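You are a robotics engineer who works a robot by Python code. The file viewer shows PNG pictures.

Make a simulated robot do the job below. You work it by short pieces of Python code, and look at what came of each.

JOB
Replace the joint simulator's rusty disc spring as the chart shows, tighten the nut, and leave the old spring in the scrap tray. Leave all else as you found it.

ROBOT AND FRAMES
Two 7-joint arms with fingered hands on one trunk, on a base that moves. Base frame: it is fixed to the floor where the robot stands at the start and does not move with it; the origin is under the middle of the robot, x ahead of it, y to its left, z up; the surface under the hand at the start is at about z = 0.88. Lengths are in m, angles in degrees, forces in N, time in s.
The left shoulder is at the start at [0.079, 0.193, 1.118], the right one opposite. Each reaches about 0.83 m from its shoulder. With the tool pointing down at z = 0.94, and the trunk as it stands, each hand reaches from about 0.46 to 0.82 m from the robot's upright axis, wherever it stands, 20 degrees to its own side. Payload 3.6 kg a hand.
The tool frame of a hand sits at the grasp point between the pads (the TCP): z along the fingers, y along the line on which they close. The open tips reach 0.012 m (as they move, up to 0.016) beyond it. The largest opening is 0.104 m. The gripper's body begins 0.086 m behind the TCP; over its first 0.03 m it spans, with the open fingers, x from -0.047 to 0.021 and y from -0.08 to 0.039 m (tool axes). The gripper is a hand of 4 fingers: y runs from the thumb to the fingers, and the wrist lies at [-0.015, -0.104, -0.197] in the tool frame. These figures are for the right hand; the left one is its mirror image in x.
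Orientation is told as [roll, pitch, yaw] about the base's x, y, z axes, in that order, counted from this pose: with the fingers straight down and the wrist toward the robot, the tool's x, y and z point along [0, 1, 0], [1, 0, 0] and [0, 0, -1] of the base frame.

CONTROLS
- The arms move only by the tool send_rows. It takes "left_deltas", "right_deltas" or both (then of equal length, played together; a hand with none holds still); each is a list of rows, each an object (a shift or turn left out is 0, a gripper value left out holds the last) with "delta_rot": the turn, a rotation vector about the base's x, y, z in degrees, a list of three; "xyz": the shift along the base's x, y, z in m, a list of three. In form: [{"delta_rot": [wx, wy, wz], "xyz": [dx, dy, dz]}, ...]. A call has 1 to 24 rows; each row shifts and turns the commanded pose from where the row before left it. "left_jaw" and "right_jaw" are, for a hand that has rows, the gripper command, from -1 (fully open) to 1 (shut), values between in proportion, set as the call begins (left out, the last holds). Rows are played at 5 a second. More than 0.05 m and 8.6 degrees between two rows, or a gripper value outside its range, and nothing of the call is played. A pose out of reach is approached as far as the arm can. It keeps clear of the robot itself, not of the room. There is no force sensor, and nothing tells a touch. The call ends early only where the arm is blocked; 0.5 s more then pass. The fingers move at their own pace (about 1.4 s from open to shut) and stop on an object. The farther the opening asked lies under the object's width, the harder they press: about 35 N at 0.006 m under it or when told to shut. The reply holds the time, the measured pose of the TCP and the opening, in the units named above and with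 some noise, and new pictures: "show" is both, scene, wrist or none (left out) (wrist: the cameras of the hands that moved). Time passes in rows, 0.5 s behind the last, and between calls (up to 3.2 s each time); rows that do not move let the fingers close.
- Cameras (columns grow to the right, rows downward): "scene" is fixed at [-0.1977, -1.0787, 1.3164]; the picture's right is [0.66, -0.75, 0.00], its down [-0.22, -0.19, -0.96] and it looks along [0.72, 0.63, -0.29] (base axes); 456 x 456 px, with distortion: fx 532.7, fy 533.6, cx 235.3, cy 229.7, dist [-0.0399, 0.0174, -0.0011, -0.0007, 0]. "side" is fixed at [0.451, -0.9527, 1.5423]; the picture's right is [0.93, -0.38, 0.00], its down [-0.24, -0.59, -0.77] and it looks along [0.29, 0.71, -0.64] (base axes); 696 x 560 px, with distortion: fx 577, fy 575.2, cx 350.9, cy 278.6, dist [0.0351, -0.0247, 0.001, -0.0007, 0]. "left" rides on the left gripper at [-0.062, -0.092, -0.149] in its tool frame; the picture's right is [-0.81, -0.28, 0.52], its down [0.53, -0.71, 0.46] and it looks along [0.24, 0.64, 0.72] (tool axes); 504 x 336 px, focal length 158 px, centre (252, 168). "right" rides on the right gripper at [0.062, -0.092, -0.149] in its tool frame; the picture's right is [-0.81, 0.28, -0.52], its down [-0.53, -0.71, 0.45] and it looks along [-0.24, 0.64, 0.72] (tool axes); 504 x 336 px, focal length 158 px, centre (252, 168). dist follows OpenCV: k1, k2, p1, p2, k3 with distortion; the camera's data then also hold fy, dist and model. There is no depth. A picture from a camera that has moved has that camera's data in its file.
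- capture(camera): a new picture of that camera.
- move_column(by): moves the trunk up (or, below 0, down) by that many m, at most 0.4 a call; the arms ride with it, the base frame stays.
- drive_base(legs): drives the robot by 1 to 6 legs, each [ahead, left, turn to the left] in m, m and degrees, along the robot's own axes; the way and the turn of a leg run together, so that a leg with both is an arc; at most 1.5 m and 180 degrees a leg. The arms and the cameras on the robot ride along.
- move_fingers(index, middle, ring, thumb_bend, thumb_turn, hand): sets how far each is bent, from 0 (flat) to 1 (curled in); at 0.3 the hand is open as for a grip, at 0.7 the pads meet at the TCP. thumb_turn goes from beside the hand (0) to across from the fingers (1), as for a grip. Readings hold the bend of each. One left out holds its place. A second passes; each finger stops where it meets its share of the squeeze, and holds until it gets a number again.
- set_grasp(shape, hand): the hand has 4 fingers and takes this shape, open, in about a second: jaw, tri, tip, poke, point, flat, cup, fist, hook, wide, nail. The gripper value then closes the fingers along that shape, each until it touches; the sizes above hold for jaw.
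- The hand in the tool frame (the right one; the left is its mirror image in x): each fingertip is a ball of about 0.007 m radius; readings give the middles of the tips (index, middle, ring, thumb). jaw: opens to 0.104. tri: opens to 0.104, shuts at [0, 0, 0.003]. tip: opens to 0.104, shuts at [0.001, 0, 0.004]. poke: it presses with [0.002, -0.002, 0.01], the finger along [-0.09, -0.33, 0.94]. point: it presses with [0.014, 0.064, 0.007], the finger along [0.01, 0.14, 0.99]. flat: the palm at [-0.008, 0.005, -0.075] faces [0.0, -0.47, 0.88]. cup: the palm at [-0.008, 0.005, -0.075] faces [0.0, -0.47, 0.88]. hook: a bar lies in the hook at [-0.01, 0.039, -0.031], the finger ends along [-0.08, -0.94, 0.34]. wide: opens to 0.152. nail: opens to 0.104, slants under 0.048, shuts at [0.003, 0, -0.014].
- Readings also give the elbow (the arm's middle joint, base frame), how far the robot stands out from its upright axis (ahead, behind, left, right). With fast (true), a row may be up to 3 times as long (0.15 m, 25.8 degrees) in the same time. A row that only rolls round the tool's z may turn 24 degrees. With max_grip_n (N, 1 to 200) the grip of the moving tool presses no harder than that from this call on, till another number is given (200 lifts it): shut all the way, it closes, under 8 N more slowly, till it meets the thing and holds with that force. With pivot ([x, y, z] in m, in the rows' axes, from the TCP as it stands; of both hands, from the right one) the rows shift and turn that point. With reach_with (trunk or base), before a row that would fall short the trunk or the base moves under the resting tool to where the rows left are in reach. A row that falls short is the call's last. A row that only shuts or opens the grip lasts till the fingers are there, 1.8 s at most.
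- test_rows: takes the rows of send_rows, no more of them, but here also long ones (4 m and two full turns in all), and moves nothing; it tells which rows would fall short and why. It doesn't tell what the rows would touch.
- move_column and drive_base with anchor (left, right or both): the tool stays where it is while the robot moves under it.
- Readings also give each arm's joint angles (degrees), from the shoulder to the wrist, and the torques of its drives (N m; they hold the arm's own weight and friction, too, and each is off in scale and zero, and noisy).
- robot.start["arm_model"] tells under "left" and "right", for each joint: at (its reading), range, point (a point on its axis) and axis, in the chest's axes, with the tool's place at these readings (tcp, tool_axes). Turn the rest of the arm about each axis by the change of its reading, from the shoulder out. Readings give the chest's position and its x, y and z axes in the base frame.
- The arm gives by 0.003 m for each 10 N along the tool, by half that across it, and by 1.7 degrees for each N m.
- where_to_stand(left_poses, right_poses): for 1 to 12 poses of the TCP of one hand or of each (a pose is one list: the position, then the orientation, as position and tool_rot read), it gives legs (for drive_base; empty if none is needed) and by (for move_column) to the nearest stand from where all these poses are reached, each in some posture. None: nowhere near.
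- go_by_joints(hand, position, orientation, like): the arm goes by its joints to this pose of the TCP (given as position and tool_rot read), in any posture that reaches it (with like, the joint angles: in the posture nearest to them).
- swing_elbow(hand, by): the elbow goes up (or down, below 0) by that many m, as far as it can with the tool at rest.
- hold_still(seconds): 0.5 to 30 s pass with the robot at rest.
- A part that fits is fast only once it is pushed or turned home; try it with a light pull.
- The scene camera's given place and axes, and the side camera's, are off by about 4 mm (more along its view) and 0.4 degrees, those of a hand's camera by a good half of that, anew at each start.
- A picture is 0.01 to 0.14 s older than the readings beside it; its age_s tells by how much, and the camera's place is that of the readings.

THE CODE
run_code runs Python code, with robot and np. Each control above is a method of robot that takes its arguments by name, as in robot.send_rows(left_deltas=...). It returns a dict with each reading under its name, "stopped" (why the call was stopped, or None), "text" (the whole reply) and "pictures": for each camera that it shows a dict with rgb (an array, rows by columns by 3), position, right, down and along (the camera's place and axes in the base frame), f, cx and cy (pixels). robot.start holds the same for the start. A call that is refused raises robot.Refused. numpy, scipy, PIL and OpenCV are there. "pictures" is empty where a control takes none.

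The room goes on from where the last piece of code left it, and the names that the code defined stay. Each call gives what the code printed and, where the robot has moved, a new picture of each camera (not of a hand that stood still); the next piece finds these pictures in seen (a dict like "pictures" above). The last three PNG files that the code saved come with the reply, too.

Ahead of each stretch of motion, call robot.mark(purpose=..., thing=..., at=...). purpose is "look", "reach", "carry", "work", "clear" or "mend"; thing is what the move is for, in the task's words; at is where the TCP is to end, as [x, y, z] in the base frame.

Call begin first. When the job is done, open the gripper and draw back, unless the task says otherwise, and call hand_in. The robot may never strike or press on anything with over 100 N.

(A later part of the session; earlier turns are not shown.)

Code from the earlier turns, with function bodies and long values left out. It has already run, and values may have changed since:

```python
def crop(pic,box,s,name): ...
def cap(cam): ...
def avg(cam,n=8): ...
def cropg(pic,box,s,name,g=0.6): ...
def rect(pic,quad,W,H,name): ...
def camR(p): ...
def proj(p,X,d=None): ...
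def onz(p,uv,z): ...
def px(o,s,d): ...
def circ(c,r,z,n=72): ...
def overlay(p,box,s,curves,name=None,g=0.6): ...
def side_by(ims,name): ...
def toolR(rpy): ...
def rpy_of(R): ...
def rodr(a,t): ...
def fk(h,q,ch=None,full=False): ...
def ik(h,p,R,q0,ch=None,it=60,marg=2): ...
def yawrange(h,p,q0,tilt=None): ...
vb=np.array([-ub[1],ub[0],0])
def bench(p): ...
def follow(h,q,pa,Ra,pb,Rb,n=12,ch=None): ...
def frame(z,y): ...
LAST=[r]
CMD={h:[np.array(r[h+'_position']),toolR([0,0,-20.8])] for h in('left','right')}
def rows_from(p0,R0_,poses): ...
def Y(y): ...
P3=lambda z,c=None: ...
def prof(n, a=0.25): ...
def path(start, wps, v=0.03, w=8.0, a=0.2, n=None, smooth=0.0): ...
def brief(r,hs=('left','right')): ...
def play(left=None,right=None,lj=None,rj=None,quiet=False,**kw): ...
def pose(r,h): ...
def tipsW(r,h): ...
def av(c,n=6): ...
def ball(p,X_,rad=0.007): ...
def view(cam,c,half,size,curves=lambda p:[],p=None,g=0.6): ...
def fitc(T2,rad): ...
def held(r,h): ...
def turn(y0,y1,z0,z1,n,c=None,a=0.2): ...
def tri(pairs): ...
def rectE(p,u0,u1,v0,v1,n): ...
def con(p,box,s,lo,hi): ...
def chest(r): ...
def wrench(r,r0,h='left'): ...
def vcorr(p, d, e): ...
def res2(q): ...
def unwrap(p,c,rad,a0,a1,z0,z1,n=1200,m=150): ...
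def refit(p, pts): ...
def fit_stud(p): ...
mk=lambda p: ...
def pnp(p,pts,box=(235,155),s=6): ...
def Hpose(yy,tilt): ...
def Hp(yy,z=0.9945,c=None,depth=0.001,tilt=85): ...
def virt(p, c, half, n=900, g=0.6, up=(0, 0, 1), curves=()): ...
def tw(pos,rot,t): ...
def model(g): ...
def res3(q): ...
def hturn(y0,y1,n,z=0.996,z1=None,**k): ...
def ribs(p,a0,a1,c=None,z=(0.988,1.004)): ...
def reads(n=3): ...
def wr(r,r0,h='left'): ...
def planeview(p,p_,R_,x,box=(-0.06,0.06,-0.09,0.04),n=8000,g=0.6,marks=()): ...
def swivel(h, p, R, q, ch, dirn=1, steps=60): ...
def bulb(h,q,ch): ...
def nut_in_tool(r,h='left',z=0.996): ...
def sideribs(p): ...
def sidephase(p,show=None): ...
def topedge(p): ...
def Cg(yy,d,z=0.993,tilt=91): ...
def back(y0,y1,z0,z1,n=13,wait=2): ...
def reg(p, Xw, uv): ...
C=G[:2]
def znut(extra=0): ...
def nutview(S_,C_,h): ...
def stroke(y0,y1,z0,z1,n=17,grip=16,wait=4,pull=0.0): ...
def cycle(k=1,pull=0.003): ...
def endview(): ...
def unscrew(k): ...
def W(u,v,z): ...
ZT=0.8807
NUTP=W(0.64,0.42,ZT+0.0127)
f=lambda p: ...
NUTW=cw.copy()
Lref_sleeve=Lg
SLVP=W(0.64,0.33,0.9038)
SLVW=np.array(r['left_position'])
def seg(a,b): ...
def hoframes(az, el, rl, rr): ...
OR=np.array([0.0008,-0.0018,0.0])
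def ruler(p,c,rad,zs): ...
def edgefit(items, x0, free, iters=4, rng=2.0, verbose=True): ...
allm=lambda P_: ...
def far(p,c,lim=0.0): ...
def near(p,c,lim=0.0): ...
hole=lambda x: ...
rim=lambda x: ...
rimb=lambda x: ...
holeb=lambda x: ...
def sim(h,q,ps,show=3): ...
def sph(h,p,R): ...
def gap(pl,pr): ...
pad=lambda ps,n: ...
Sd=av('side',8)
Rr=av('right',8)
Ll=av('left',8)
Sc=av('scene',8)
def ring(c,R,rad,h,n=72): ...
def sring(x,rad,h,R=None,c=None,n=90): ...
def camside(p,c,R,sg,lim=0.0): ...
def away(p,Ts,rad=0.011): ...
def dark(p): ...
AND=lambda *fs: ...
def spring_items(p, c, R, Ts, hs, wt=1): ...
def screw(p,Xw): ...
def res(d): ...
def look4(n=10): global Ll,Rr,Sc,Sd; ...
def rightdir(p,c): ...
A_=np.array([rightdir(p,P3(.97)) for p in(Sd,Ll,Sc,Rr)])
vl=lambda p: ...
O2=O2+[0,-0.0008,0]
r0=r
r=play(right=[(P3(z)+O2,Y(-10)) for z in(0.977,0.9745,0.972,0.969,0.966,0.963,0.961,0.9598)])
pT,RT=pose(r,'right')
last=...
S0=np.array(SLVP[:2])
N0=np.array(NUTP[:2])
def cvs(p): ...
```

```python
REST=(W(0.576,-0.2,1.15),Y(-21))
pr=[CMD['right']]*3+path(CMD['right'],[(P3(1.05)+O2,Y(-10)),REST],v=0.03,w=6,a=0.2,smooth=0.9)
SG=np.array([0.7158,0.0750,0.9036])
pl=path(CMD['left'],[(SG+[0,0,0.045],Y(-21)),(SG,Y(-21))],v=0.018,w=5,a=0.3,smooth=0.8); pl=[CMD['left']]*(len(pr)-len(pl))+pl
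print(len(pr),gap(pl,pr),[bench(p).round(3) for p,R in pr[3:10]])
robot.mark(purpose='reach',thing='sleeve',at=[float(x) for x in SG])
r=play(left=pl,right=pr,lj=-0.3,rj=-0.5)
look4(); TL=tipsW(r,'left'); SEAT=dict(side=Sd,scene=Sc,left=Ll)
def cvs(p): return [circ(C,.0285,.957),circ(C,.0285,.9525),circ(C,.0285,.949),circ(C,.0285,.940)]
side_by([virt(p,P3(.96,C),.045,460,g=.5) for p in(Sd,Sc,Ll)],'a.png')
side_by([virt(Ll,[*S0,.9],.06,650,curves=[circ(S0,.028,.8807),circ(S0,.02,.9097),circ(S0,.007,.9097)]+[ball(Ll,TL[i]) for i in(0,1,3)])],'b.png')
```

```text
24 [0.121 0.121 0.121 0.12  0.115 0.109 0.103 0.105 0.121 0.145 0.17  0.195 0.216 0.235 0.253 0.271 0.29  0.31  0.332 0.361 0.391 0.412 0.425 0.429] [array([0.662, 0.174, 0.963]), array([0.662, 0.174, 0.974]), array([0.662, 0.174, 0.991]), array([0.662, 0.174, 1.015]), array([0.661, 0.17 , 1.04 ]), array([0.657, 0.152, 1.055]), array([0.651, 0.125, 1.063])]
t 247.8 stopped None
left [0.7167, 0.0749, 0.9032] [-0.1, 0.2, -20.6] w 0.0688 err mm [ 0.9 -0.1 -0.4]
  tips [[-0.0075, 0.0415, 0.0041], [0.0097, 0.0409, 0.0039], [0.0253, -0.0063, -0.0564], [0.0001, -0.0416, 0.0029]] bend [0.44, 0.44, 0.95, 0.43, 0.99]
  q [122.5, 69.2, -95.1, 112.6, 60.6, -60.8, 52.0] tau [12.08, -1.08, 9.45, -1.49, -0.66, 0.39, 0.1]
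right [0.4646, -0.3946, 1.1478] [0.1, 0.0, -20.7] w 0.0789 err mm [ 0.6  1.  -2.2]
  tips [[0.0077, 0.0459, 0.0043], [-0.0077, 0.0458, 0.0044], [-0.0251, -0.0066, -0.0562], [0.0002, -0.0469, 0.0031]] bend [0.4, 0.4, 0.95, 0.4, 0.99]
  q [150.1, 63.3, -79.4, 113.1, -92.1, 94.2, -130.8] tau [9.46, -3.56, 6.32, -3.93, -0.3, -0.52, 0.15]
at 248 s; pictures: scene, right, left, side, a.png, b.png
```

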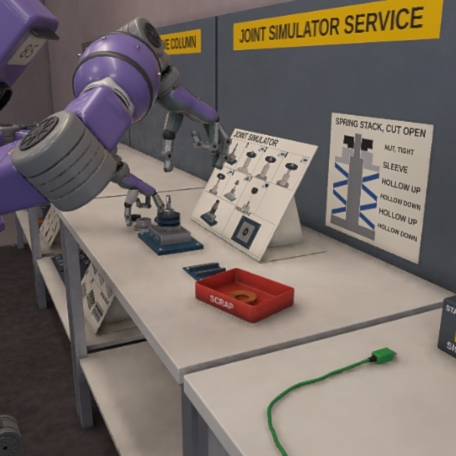

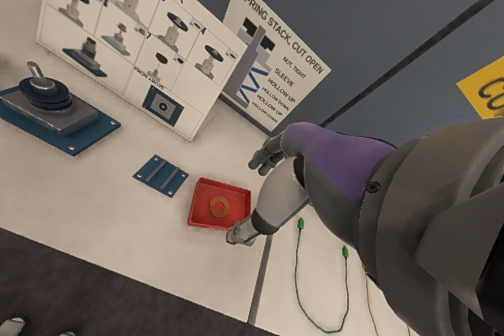

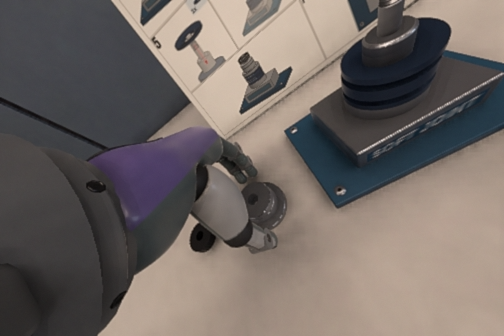

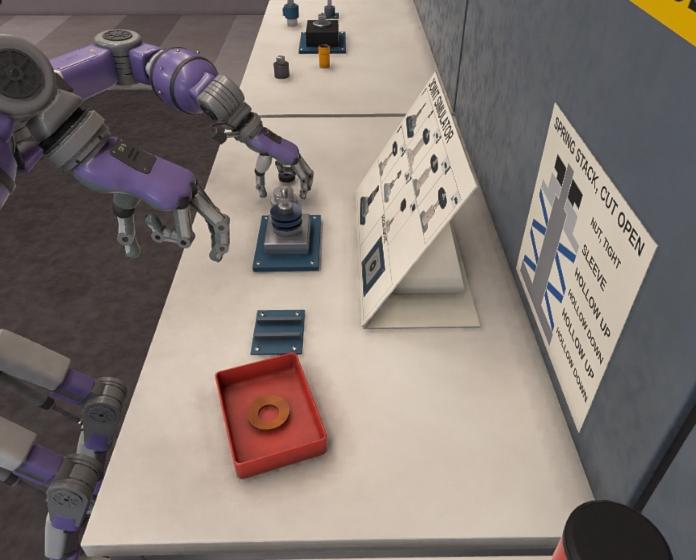

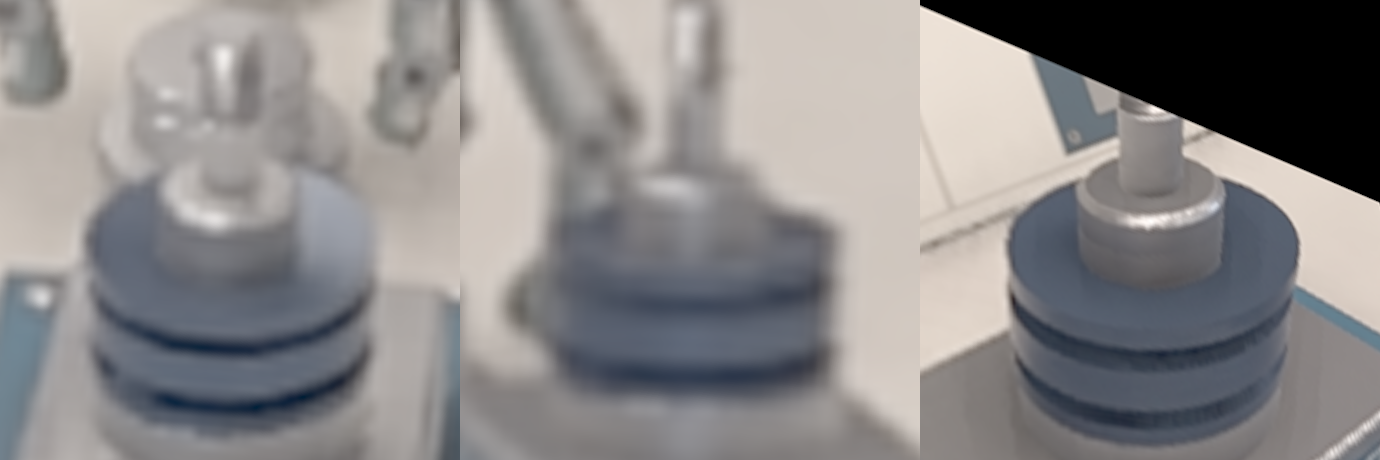

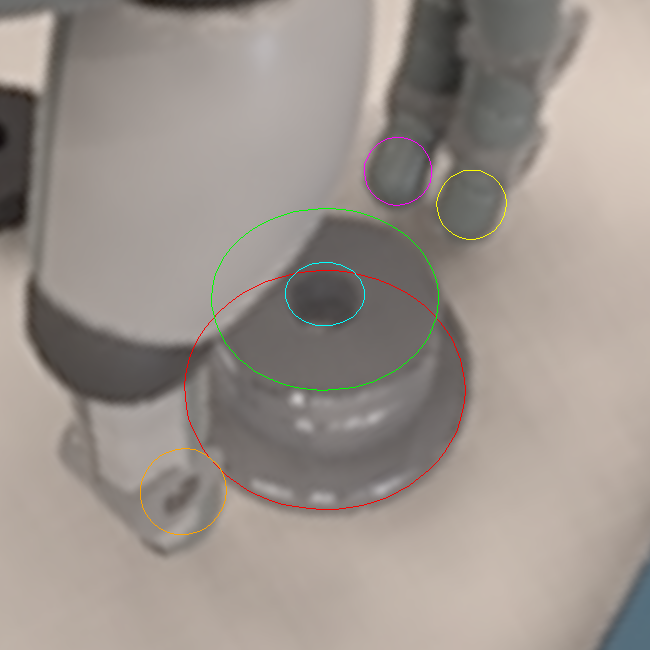

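```python
r=play(left=[(SG,Y(-21))]*7,lj=1,max_grip_n=16); ct=held(r,'left'); Lref_s2=av('left',8); rs2=r
if 0.030<r['left_width']<0.040:
    OS=np.array([0.0,0.0,0.0])
    pl=path(CMD['left'],[(np.array([*SG[:2],1.02]),Y(-21)),(P3(1.058)+0.06*vb,Y(-21)),(P3(1.058),Y(-21)),(P3(1.025),Y(-21))],v=0.02,a=0.25,smooth=1.2)
    print([bench(p).round(3) for p,R in pl])
    robot.mark(purpose='carry',thing='sleeve onto the post',at=[float(x) for x in P3(0.98)])
    r=play(left=pl); ct=held(r,'left')
look4(); pT,RT=pose(r,'left'); zb=pT[2]-0.0225
def cvs(p): return [circ(C,.0285,.957),circ(C,.0285,.940),circ(C,.028,zb),circ(C,.028,zb+.008),circ(C,.02,zb+.029),circ(C,.0065,zb+.029)]
side_by([virt(p,P3(.99,C),.055,650,curves=cvs(p),g=.6) for p in(Sd,Ll)],'a.png'); side_by([virt(p,P3(.99,C),.055,650,curves=cvs(p),g=.6) for p in(Sc,Rr)],'b.png')
side_by([overlay(p,(205,150,305,250),6,[]) for p in(Lref_sleeve,Ll)],'c.png')
```

```text
t 250.8 stopped None
left [0.7167, 0.0749, 0.9032] [-0.1, 0.2, -20.6] w 0.0345 err mm [ 0.9 -0.1 -0.4]
  tips [[-0.008, 0.0234, 0.0047], [0.0095, 0.0216, 0.0042], [0.0257, -0.0048, -0.0646], [-0.0002, -0.0281, 0.0028]] bend [0.58, 0.58, 1.0, 0.55, 1.0]
  q [122.5, 69.2, -95.1, 112.6, 60.6, -60.8, 52.0] tau [12.43, -1.26, 10.19, -1.42, -0.63, 0.5, 0.07]
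centre in tool [-0.0018 -0.002   0.0036] radius 0.0262 world [0.7142 0.0739 0.8996]
[array([0.64 , 0.33 , 0.905]), array([0.64 , 0.33 , 0.911]), array([0.64 , 0.33 , 0.921]), array([0.64 , 0.33 , 0.934]), array([0.64 , 0.33 , 0.951]), array([0.64, 0.33, 0.97]), array([0.64, 0.33, 0.99]), array([0.64 , 0.327, 1.008]), array([0.642, 0.318, 1.022]), array([0.645, 0.303, 1.031]), array([0.649, 0.285, 1.038]), array([0.653, 0.267, 1.046]), array([0.657, 0.249, 1.052]), array([0.659, 0.23 , 1.057]), array([0.66 , 0.211, 1.058]), array([0.66 , 0.192, 1.056]), array([0.66 , 0.182, 1.05 ]), array([0.66 , 0.177, 1.042]), array([0.66 , 0.177, 1.033]), array([0.66 , 0.177, 1.027]), array([0.66 , 0.177, 1.025])]
t 255.5 stopped None
left [0.6783, -0.075, 1.0244] [-0.1, 0.2, -20.6] w 0.0318 err mm [-0.4 -0.1 -0.6]
  tips [[-0.0091, 0.0234, 0.0048], [0.0095, 0.0216, 0.0042], [0.0261, -0.0053, -0.0659], [-0.0001, -0.0271, 0.0023]] bend [0.58, 0.59, 1.0, 0.55, 1.0]
  q [138.2, 44.2, -91.4, 107.7, 71.2, -79.9, 65.6] tau [17.02, -1.82, 10.51, -3.74, -1.15, 0.4, 0.01]
centre in tool [-0.0021 -0.0014  0.0034] radius 0.0258 world [ 0.6762 -0.0765  1.021 ]
at 255 s; pictures: scene, left, side, a.png, b.png, c.png
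```

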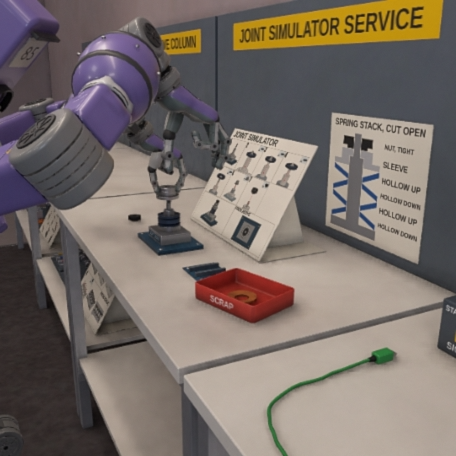

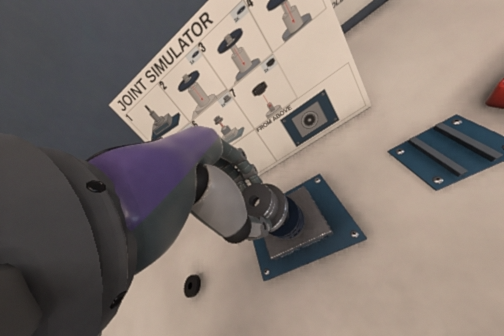

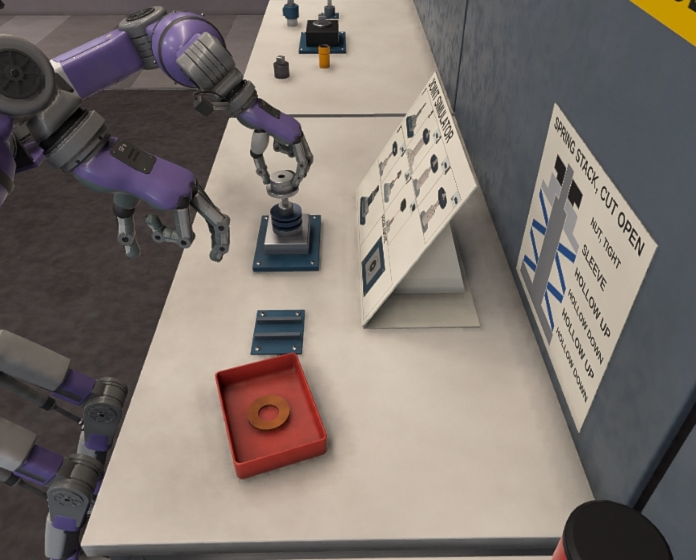

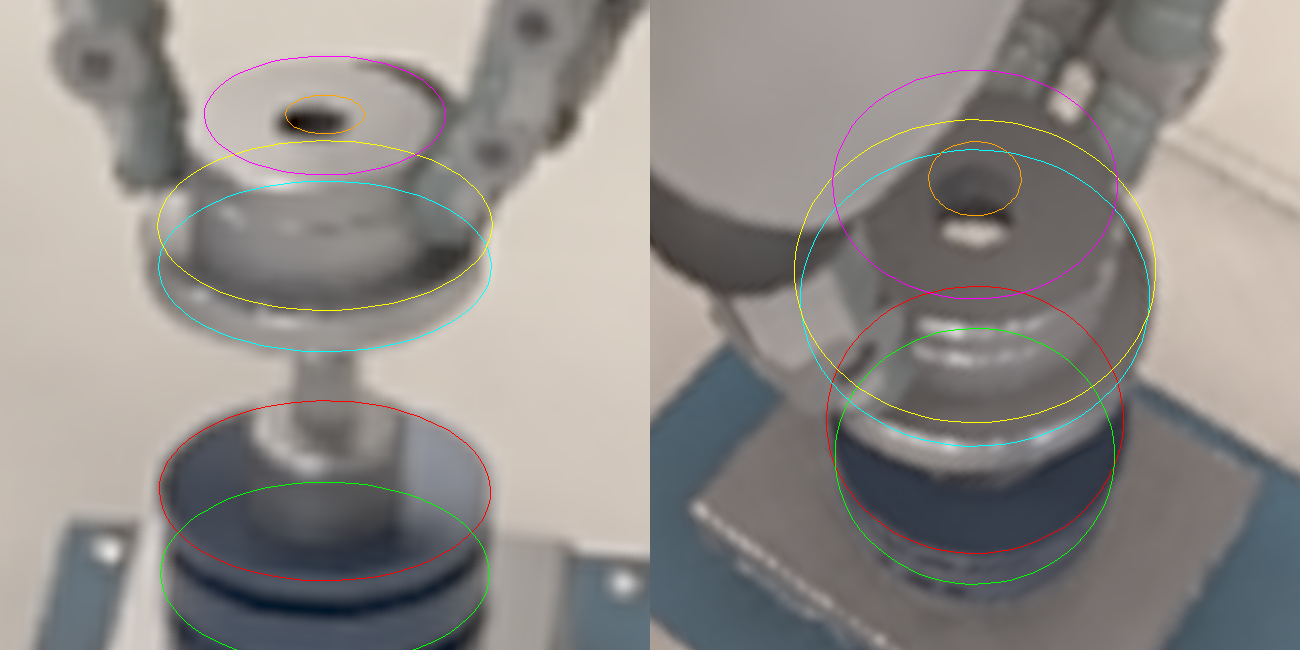

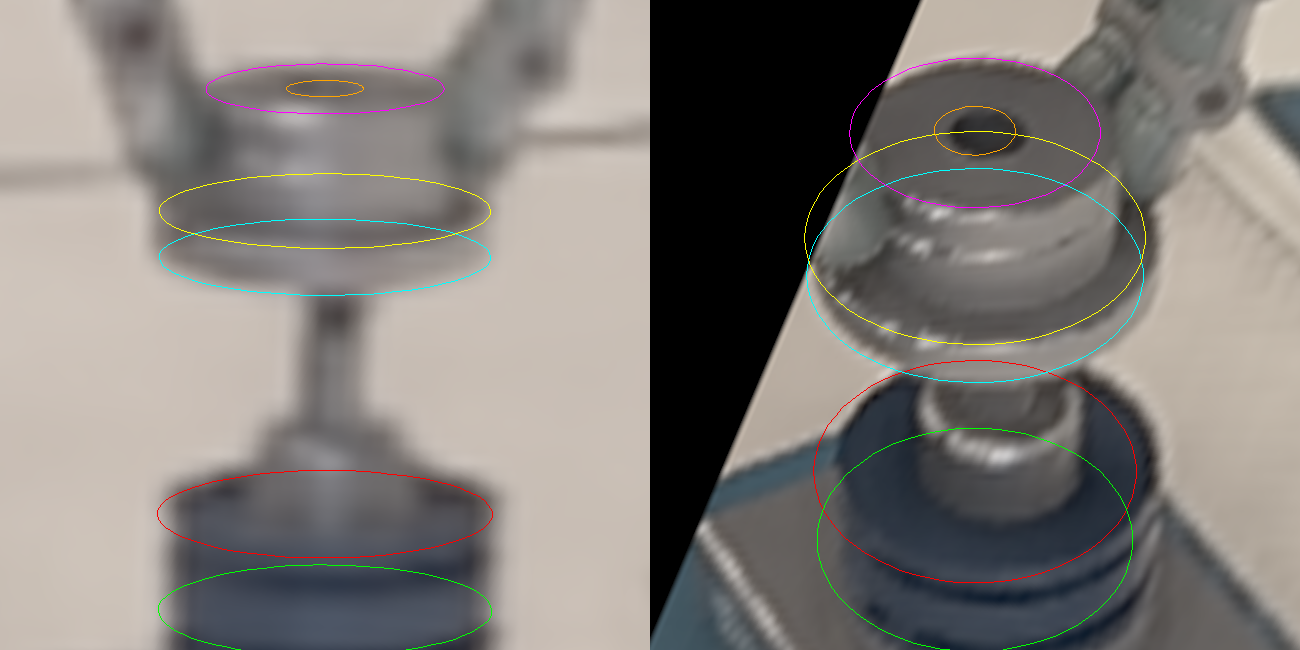

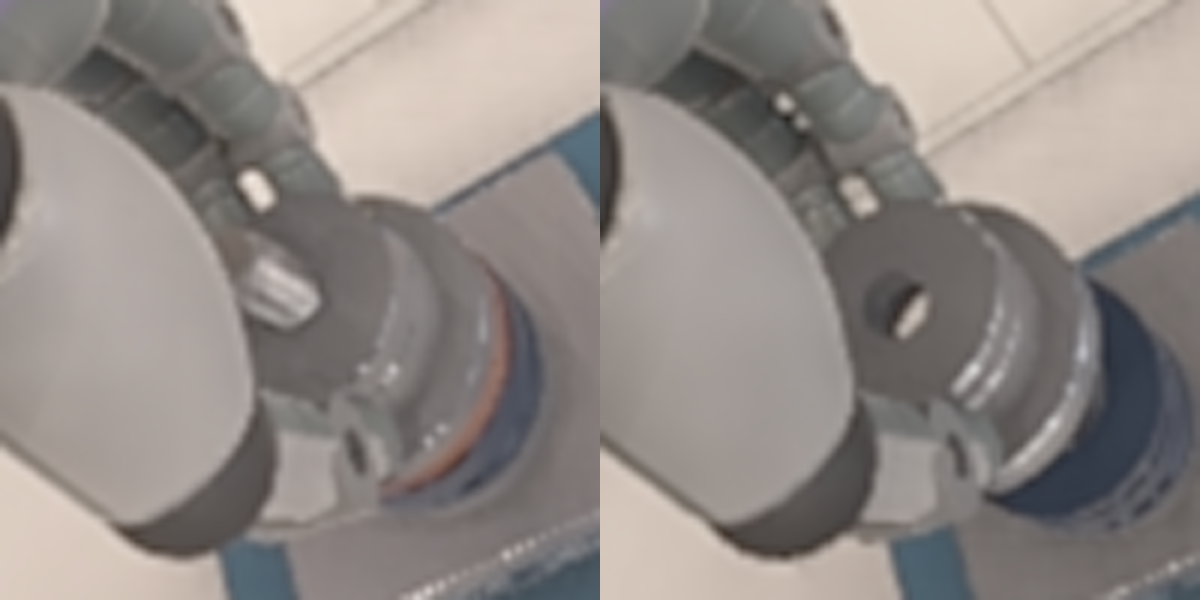

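```python
A_=np.array([rightdir(p,P3(1.02)) for p in(Sd,Ll,Sc,Rr)]); sol=np.linalg.lstsq(A_,[-2.1,-0.2,-1.2,-2.2],rcond=None); print(A_.round(2),sol[:2])
OS=np.r_[-sol[0]/1000,0]; r0=r
r=play(left=[(P3(z)+OS*k,Y(-21)) for z,k in((1.022,.6),(1.017,1),(1.012,1),(1.009,1))]); ct=held(r,'left')
look4(); pT,RT=pose(r,'left'); zb=pT[2]-0.0225
side_by([virt(p,P3(.99,C),.045,650,curves=cvs(p),g=.6) for p in(Sd,Ll)],'a.png'); side_by([virt(p,P3(.99,C),.045,650,curves=cvs(p),g=.6) for p in(Sc,Rr)],'b.png')
```

```text
[[ 0.97 -0.25]
 [ 0.22 -0.97]
 [ 0.75 -0.66]
 [ 0.63 -0.77]] (array([-2.2549, -0.0247]), array([0.9438]))
t 256.6 stopped None
left [0.682, -0.0764, 1.0085] [-0.1, 0.2, -20.6] w 0.0321 err mm [ 1.  -1.5 -0.5]
  tips [[-0.0091, 0.0234, 0.0048], [0.0095, 0.0216, 0.0042], [0.0261, -0.0053, -0.0659], [-0.001, -0.0269, 0.0031]] bend [0.58, 0.59, 1.0, 0.55, 1.0]
  q [137.4, 44.3, -93.6, 108.0, 69.6, -77.7, 66.6] tau [16.35, -1.6, 10.06, -2.9, -0.99, 0.41, 0.13]
centre in tool [-0.0021 -0.0013  0.0038] radius 0.0256 world [ 0.6801 -0.0779  1.0047]
at 257 s; pictures: scene, left, side, a.png, b.png
```

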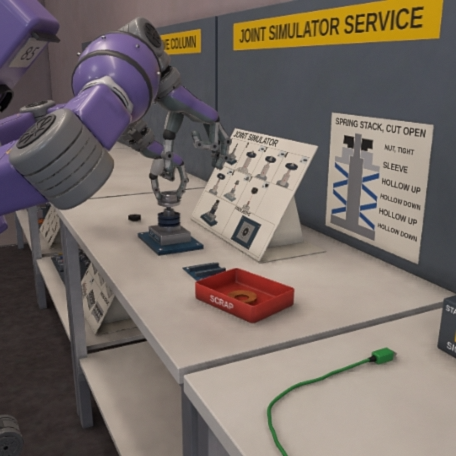

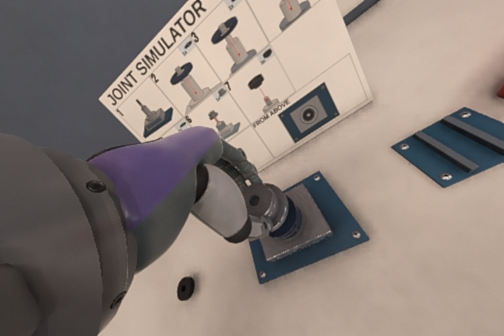

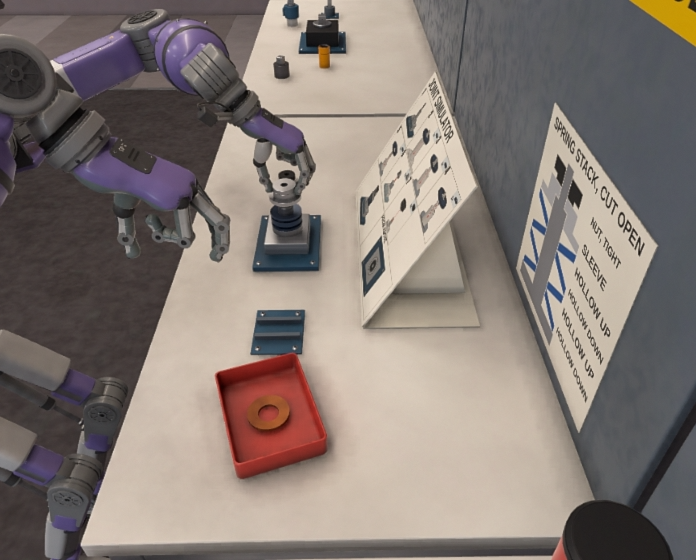

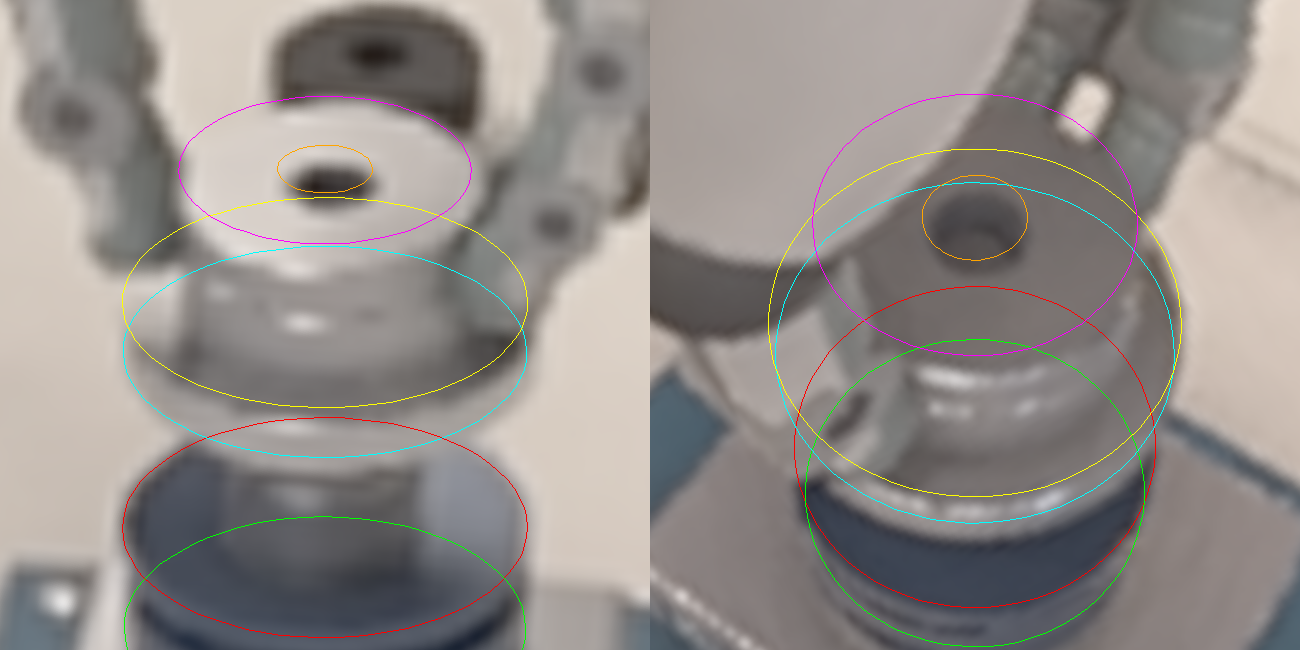

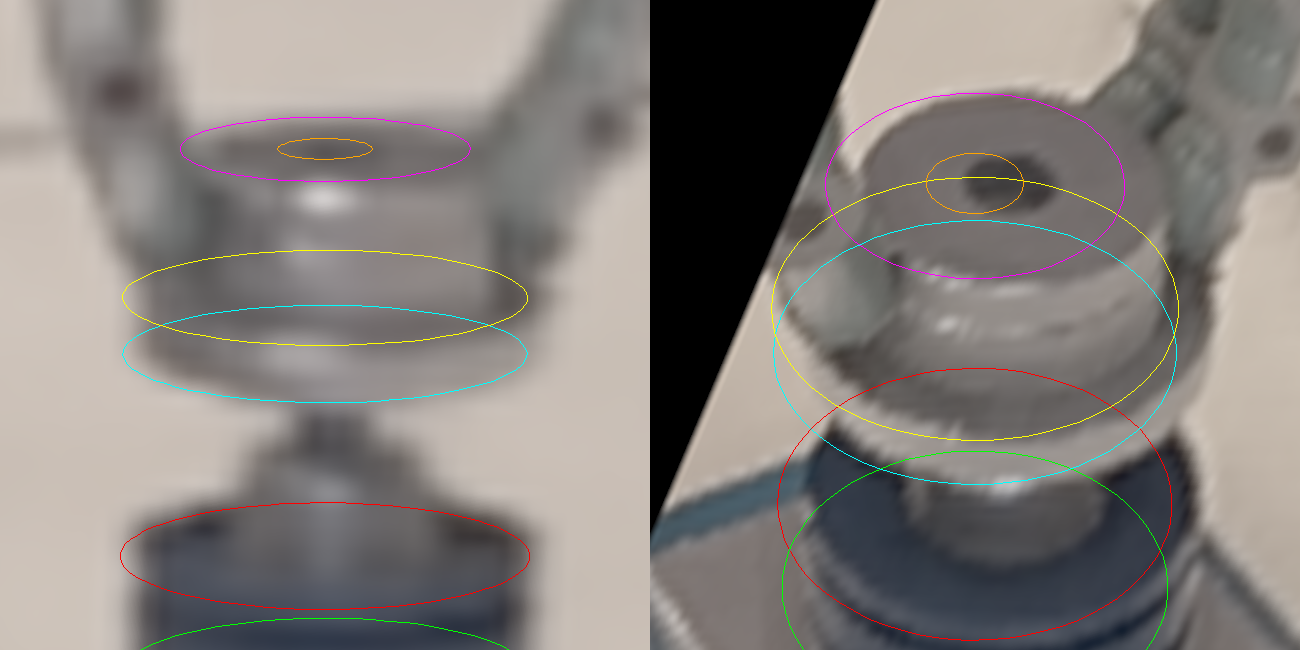

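```python
OS=OS+[-0.0005,0.0006,0]; r0=r
r=play(left=[(P3(z)+OS,Y(-21)) for z in(1.0075,1.005,1.002,0.998,0.994,0.990,0.9865,0.9835,0.9815,0.9805)]); ct=held(r,'left'); w_=wr(r,r0)
look4(); pT,RT=pose(r,'left'); zb=0.958
side_by([virt(p,P3(.975,C),.045,650,curves=cvs(p),g=.6) for p in(Sd,Sc)],'a.png'); side_by([overlay(p,(205,150,305,250),6,[]) for p in(Lref_sleeve,Ll)],'c.png')
```

```text
t 258.8 stopped None
left [0.68, -0.0739, 0.9807] [-0.1, 0.2, -20.6] w 0.0326 err mm [-0.5  0.4  0.2]
  tips [[-0.0091, 0.0234, 0.0048], [0.0095, 0.0216, 0.0042], [0.0261, -0.0053, -0.0659], [-0.001, -0.0269, 0.0031]] bend [0.58, 0.59, 1.0, 0.55, 1.0]
  q [134.4, 45.0, -94.5, 109.6, 66.1, -76.0, 68.5] tau [15.56, -2.32, 9.46, -3.12, -0.65, 0.35, -0.02]
centre in tool [-0.0021 -0.0013  0.0038] radius 0.0256 world [ 0.6781 -0.0754  0.9769]
dtau [-0.79 -0.72 -0.6  -0.22  0.34 -0.06 -0.15] F [-0.1  0.  -1.6] M [ 0.05  0.12 -0.16] sd Mz 0.08
at 259 s; pictures: scene, left, side, a.png, c.png
```

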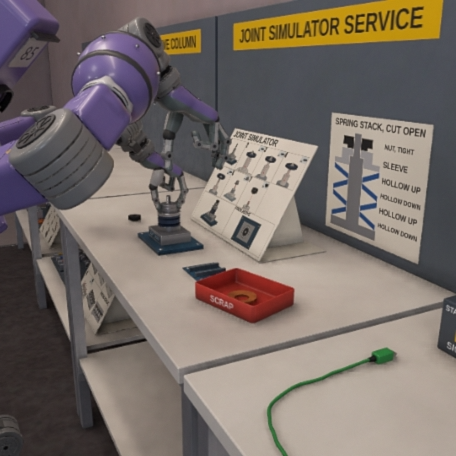

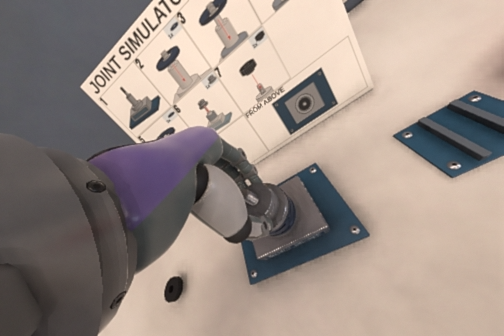

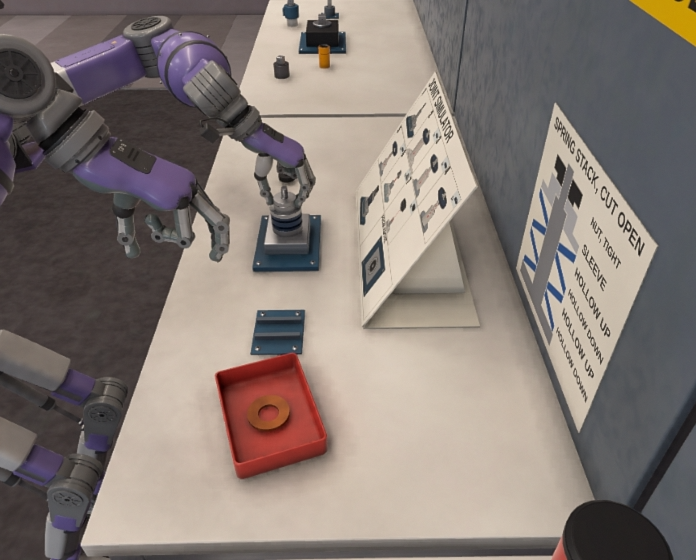

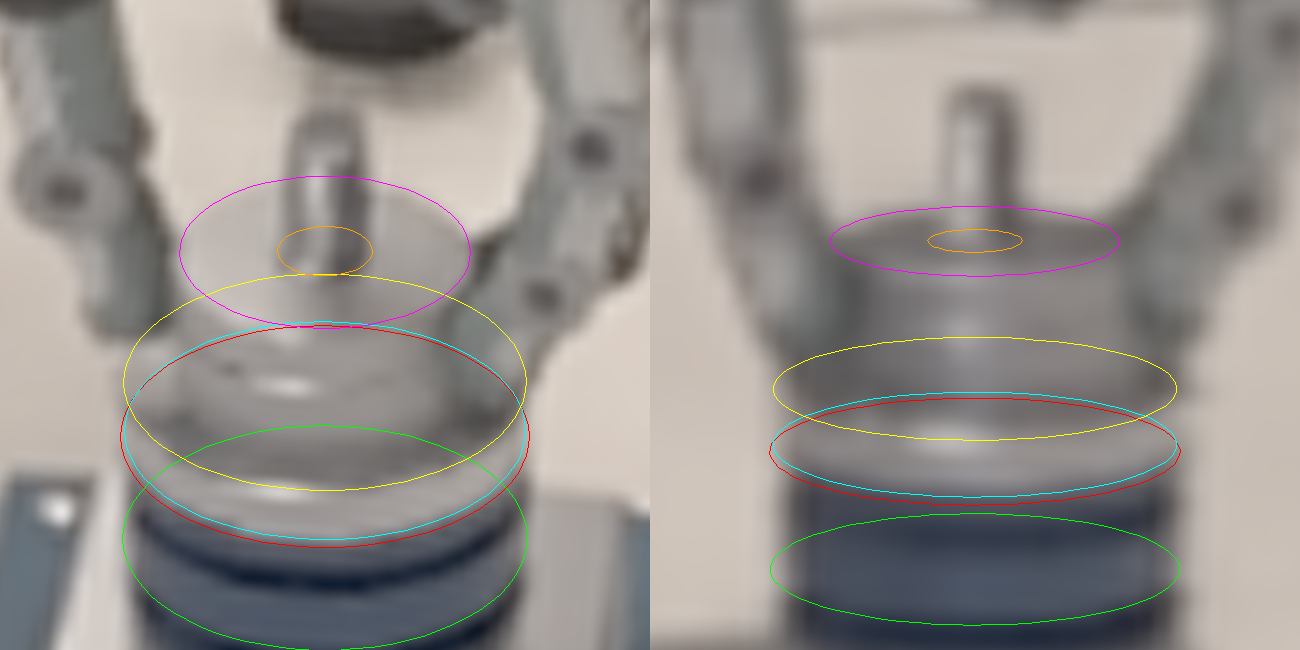

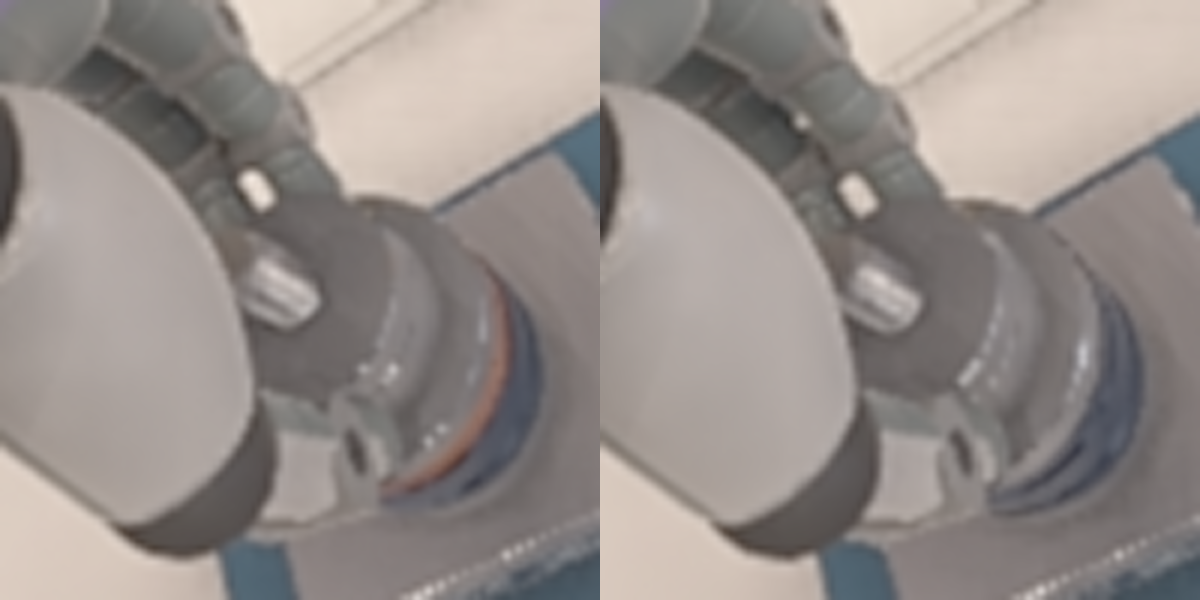

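```python
NP=np.array([0.7490,0.1594,0.8955])
pl=[CMD['left']]*2+path(CMD['left'],[(P3(1.025)+OS,Y(-21)),(NP+[0,0,0.075],Y(-21)),(NP,Y(-21))],v=0.028,a=0.27,smooth=1.1)
print([bench(p).round(3) for p,R in pl])
robot.mark(purpose='reach',thing='nut',at=[float(x) for x in NP])
r=play(left=pl,lj=-0.15)
look4(); TL=tipsW(r,'left'); SLV_ON=dict(side=Sd,scene=Sc,right=Rr)
def cvs(p): return [circ(NP,.018,.8842),circ(NP,.018,.8952),circ(NP,.006,.8952)]+[ball(p,TL[i]) for i in(0,1,3)]
side_by([virt(p,[*NP[:2],.892],.05,650,curves=cvs(p),g=.6) for p in(Sd,Ll)],'a.png')
zb=0.958
def cvs(p): return [circ(C,.028,zb),circ(C,.028,zb+.008),circ(C,.02,zb+.029),circ(C,.0065,zb+.029)]
side_by([virt(p,P3(.975,C),.045,650,curves=cvs(p),g=.6) for p in(Sd,Sc)],'b.png')
```

```text
[array([0.661, 0.178, 0.98 ]), array([0.661, 0.178, 0.98 ]), array([0.661, 0.178, 0.983]), array([0.661, 0.178, 0.991]), array([0.661, 0.178, 1.004]), array([0.66 , 0.185, 1.013]), array([0.659, 0.199, 1.019]), array([0.657, 0.224, 1.015]), array([0.655, 0.249, 1.009]), array([0.653, 0.275, 1.003]), array([0.65 , 0.301, 0.997]), array([0.648, 0.327, 0.992]), array([0.646, 0.353, 0.986]), array([0.644, 0.379, 0.98 ]), array([0.642, 0.402, 0.972]), array([0.64 , 0.416, 0.957]), array([0.64 , 0.421, 0.937]), array([0.64 , 0.421, 0.919]), array([0.64 , 0.421, 0.906]), array([0.64 , 0.421, 0.898]), array([0.64 , 0.421, 0.896])]
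t 264.5 stopped None
left [0.7479, 0.158, 0.8962] [-0.1, 0.2, -20.6] w 0.059 err mm [-1.1 -1.4  0.7]
  tips [[-0.0087, 0.0366, 0.0042], [0.0089, 0.0368, 0.0046], [0.0249, -0.0069, -0.0548], [-0.001, -0.0386, 0.0028]] bend [0.47, 0.47, 0.95, 0.47, 0.99]
  q [119.9, 77.1, -93.3, 103.7, 68.9, -53.4, 34.1] tau [10.53, -0.66, 9.87, -1.38, -0.49, 0.48, 0.07]
at 265 s; pictures: scene, left, side, a.png, b.png
```

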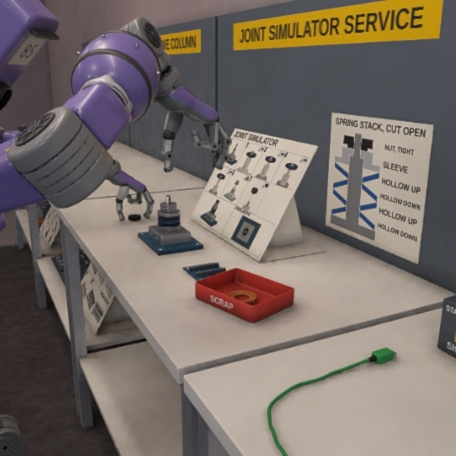

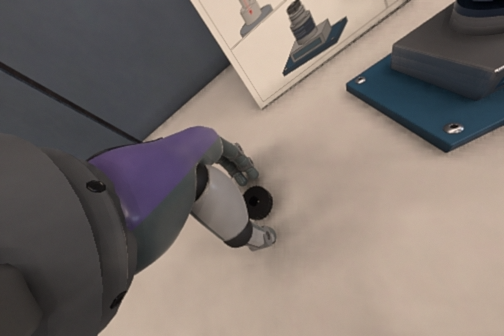

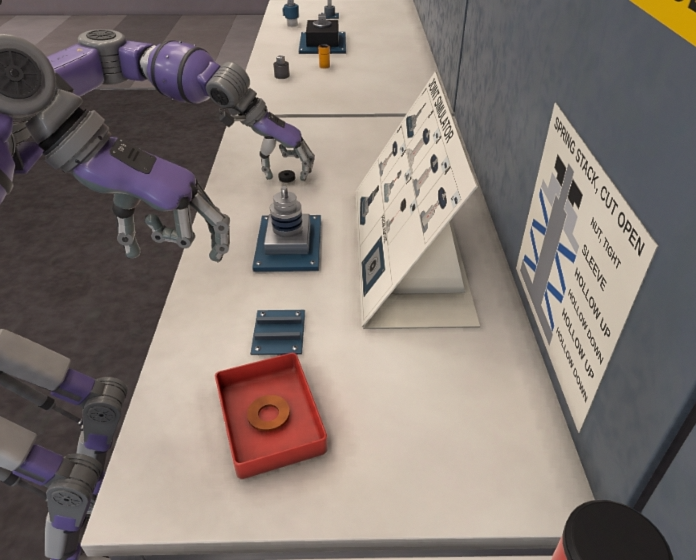

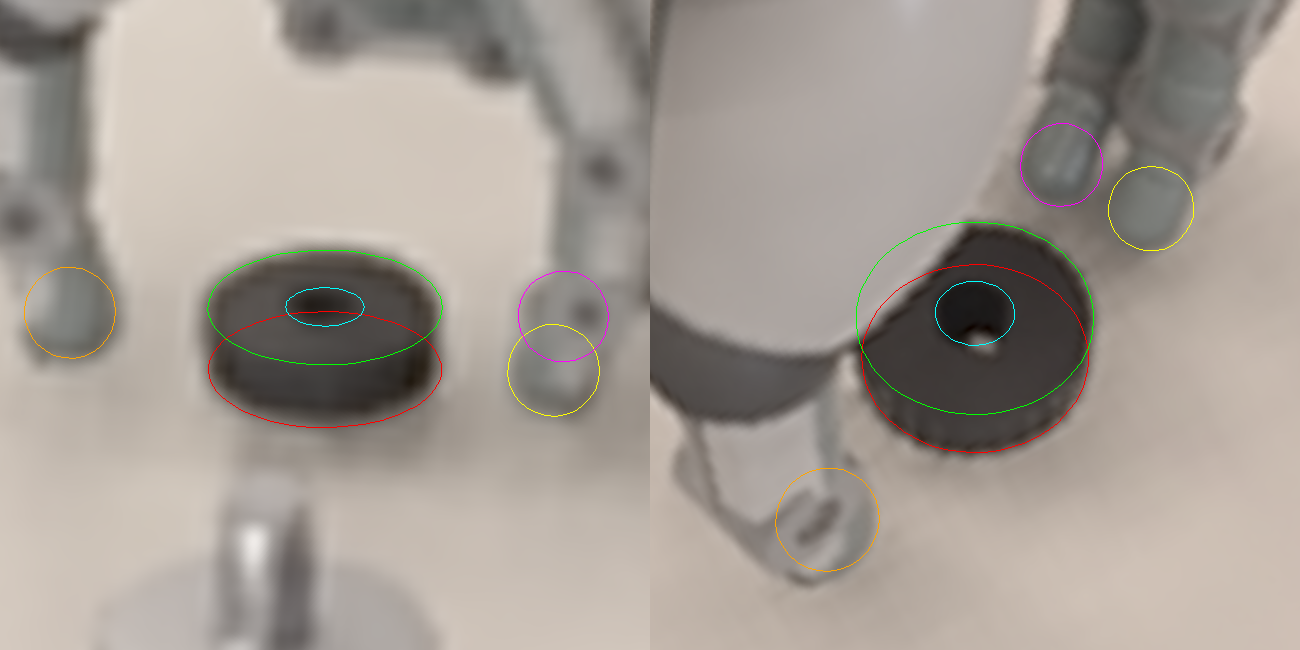

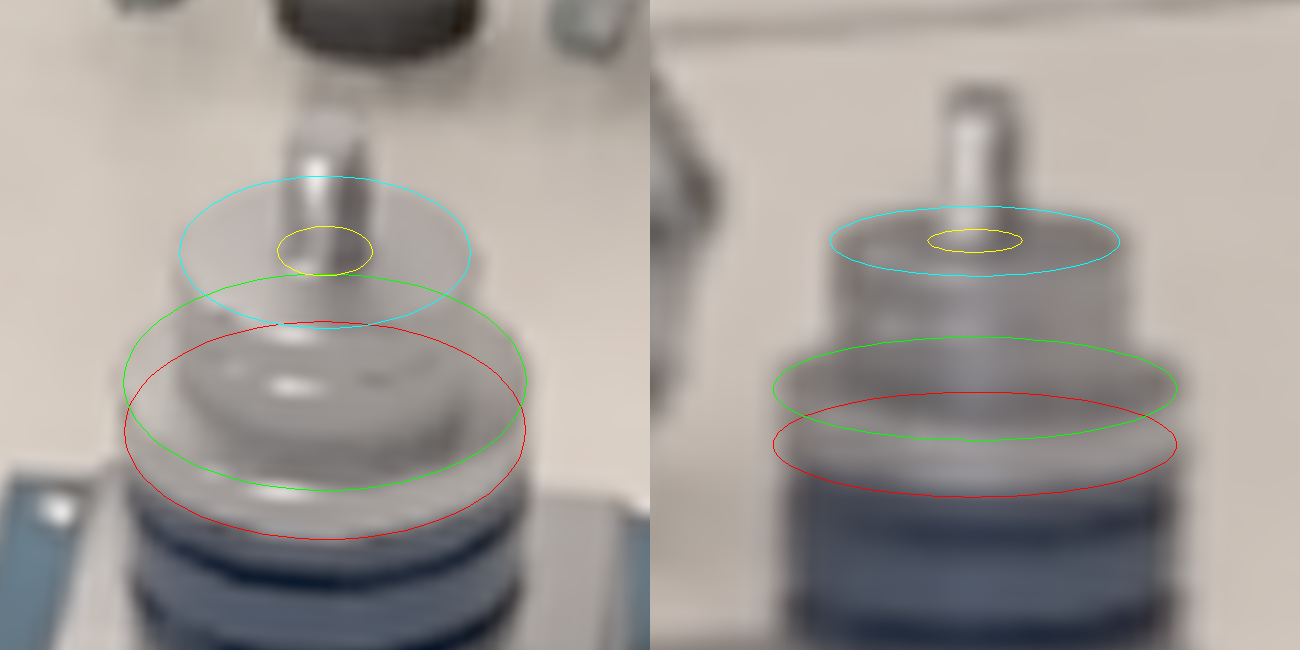

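```python
NG=NP+[0.001,0.001,-0.0012]
r=play(left=[(NG,Y(-21))]*6,lj=1,max_grip_n=16); ct=held(r,'left'); rn=r; Lref_n=av('left',8); ZN=r['left_position'][2]-ZT; print('TCP over nut bottom',ZN)
if 0.023<r['left_width']<0.034:
    pl=path(CMD['left'],[(NG+[0,0,0.06],Y(-21)),(P3(1.05)+0.03*vb,Y(65)),(P3(1.025),Y(65))],v=0.026,w=7.5,a=0.25,smooth=1.0)
    print([bench(p).round(3) for p,R in pl])
    robot.mark(purpose='carry',thing='nut onto the stud',at=[float(x) for x in P3(1.008)])
    r=play(left=pl); ct=held(r,'left')
look4(); pT,RT=pose(r,'left'); zb=pT[2]-ZN
def cvs(p): return [circ(C,.018,zb+.0035),circ(C,.018,zb+.0145),circ(C,.006,zb+.0145),circ(C,.02,.9865),circ(C,.005,1.007)]
side_by([virt(p,P3(1.005,C),.04,650,curves=cvs(p),g=.55) for p in(Sd,Ll)],'a.png'); side_by([virt(p,P3(1.005,C),.04,650,curves=cvs(p),g=.55) for p in(Sc,Rr)],'b.png')
```

```text
t 266.2 stopped None
left [0.7495, 0.1597, 0.8926] [-0.1, 0.2, -20.6] w 0.032 err mm [-0.5 -0.7 -1.7]
  tips [[-0.0095, 0.0217, 0.0038], [0.008, 0.0204, 0.0044], [0.0252, -0.0066, -0.0583], [-0.0003, -0.0245, 0.0024]] bend [0.59, 0.6, 0.96, 0.57, 1.0]
  q [119.7, 77.0, -93.4, 103.3, 69.0, -53.0, 33.8] tau [10.78, -0.31, 10.25, -1.2, -0.43, 0.58, 0.03]
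centre in tool [-0.0024 -0.0009  0.0033] radius 0.0237 world [0.7478 0.1578 0.8894]
TCP over nut bottom 0.01189999999999991
[array([0.641, 0.422, 0.897]), array([0.641, 0.422, 0.904]), array([0.641, 0.422, 0.916]), array([0.641, 0.422, 0.932]), array([0.641, 0.417, 0.949]), array([0.642, 0.404, 0.962]), array([0.644, 0.386, 0.97 ]), array([0.645, 0.367, 0.979]), array([0.647, 0.349, 0.987]), array([0.649, 0.331, 0.995]), array([0.65 , 0.313, 1.003]), array([0.652, 0.295, 1.011]), array([0.653, 0.276, 1.019]), array([0.655, 0.258, 1.027]), array([0.657, 0.24 , 1.035]), array([0.658, 0.222, 1.043]), array([0.659, 0.206, 1.043]), array([0.66 , 0.193, 1.038]), array([0.66 , 0.184, 1.031]), array([0.66 , 0.179, 1.027]), array([0.66 , 0.177, 1.025])]
t 270.9 stopped None
left [0.6777, -0.0757, 1.0257] [-0.1, 0.0, 65.0] w 0.0308 err mm [-1.  -0.8  0.7]
  tips [[-0.0091, 0.0203, 0.0035], [0.008, 0.0204, 0.0044], [0.0247, -0.0038, -0.0655], [0.0001, -0.0237, 0.0037]] bend [0.59, 0.6, 1.0, 0.57, 1.0]
  q [149.1, 14.7, -113.3, 77.1, 95.6, -110.4, 138.0] tau [17.87, -0.45, 7.38, -5.36, -0.84, -0.31, 0.08]
centre in tool [-0.0004 -0.0008  0.0038] radius 0.0229 world [ 0.6777 -0.0767  1.0219]
at 271 s; pictures: scene, left, side, a.png, b.png
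```

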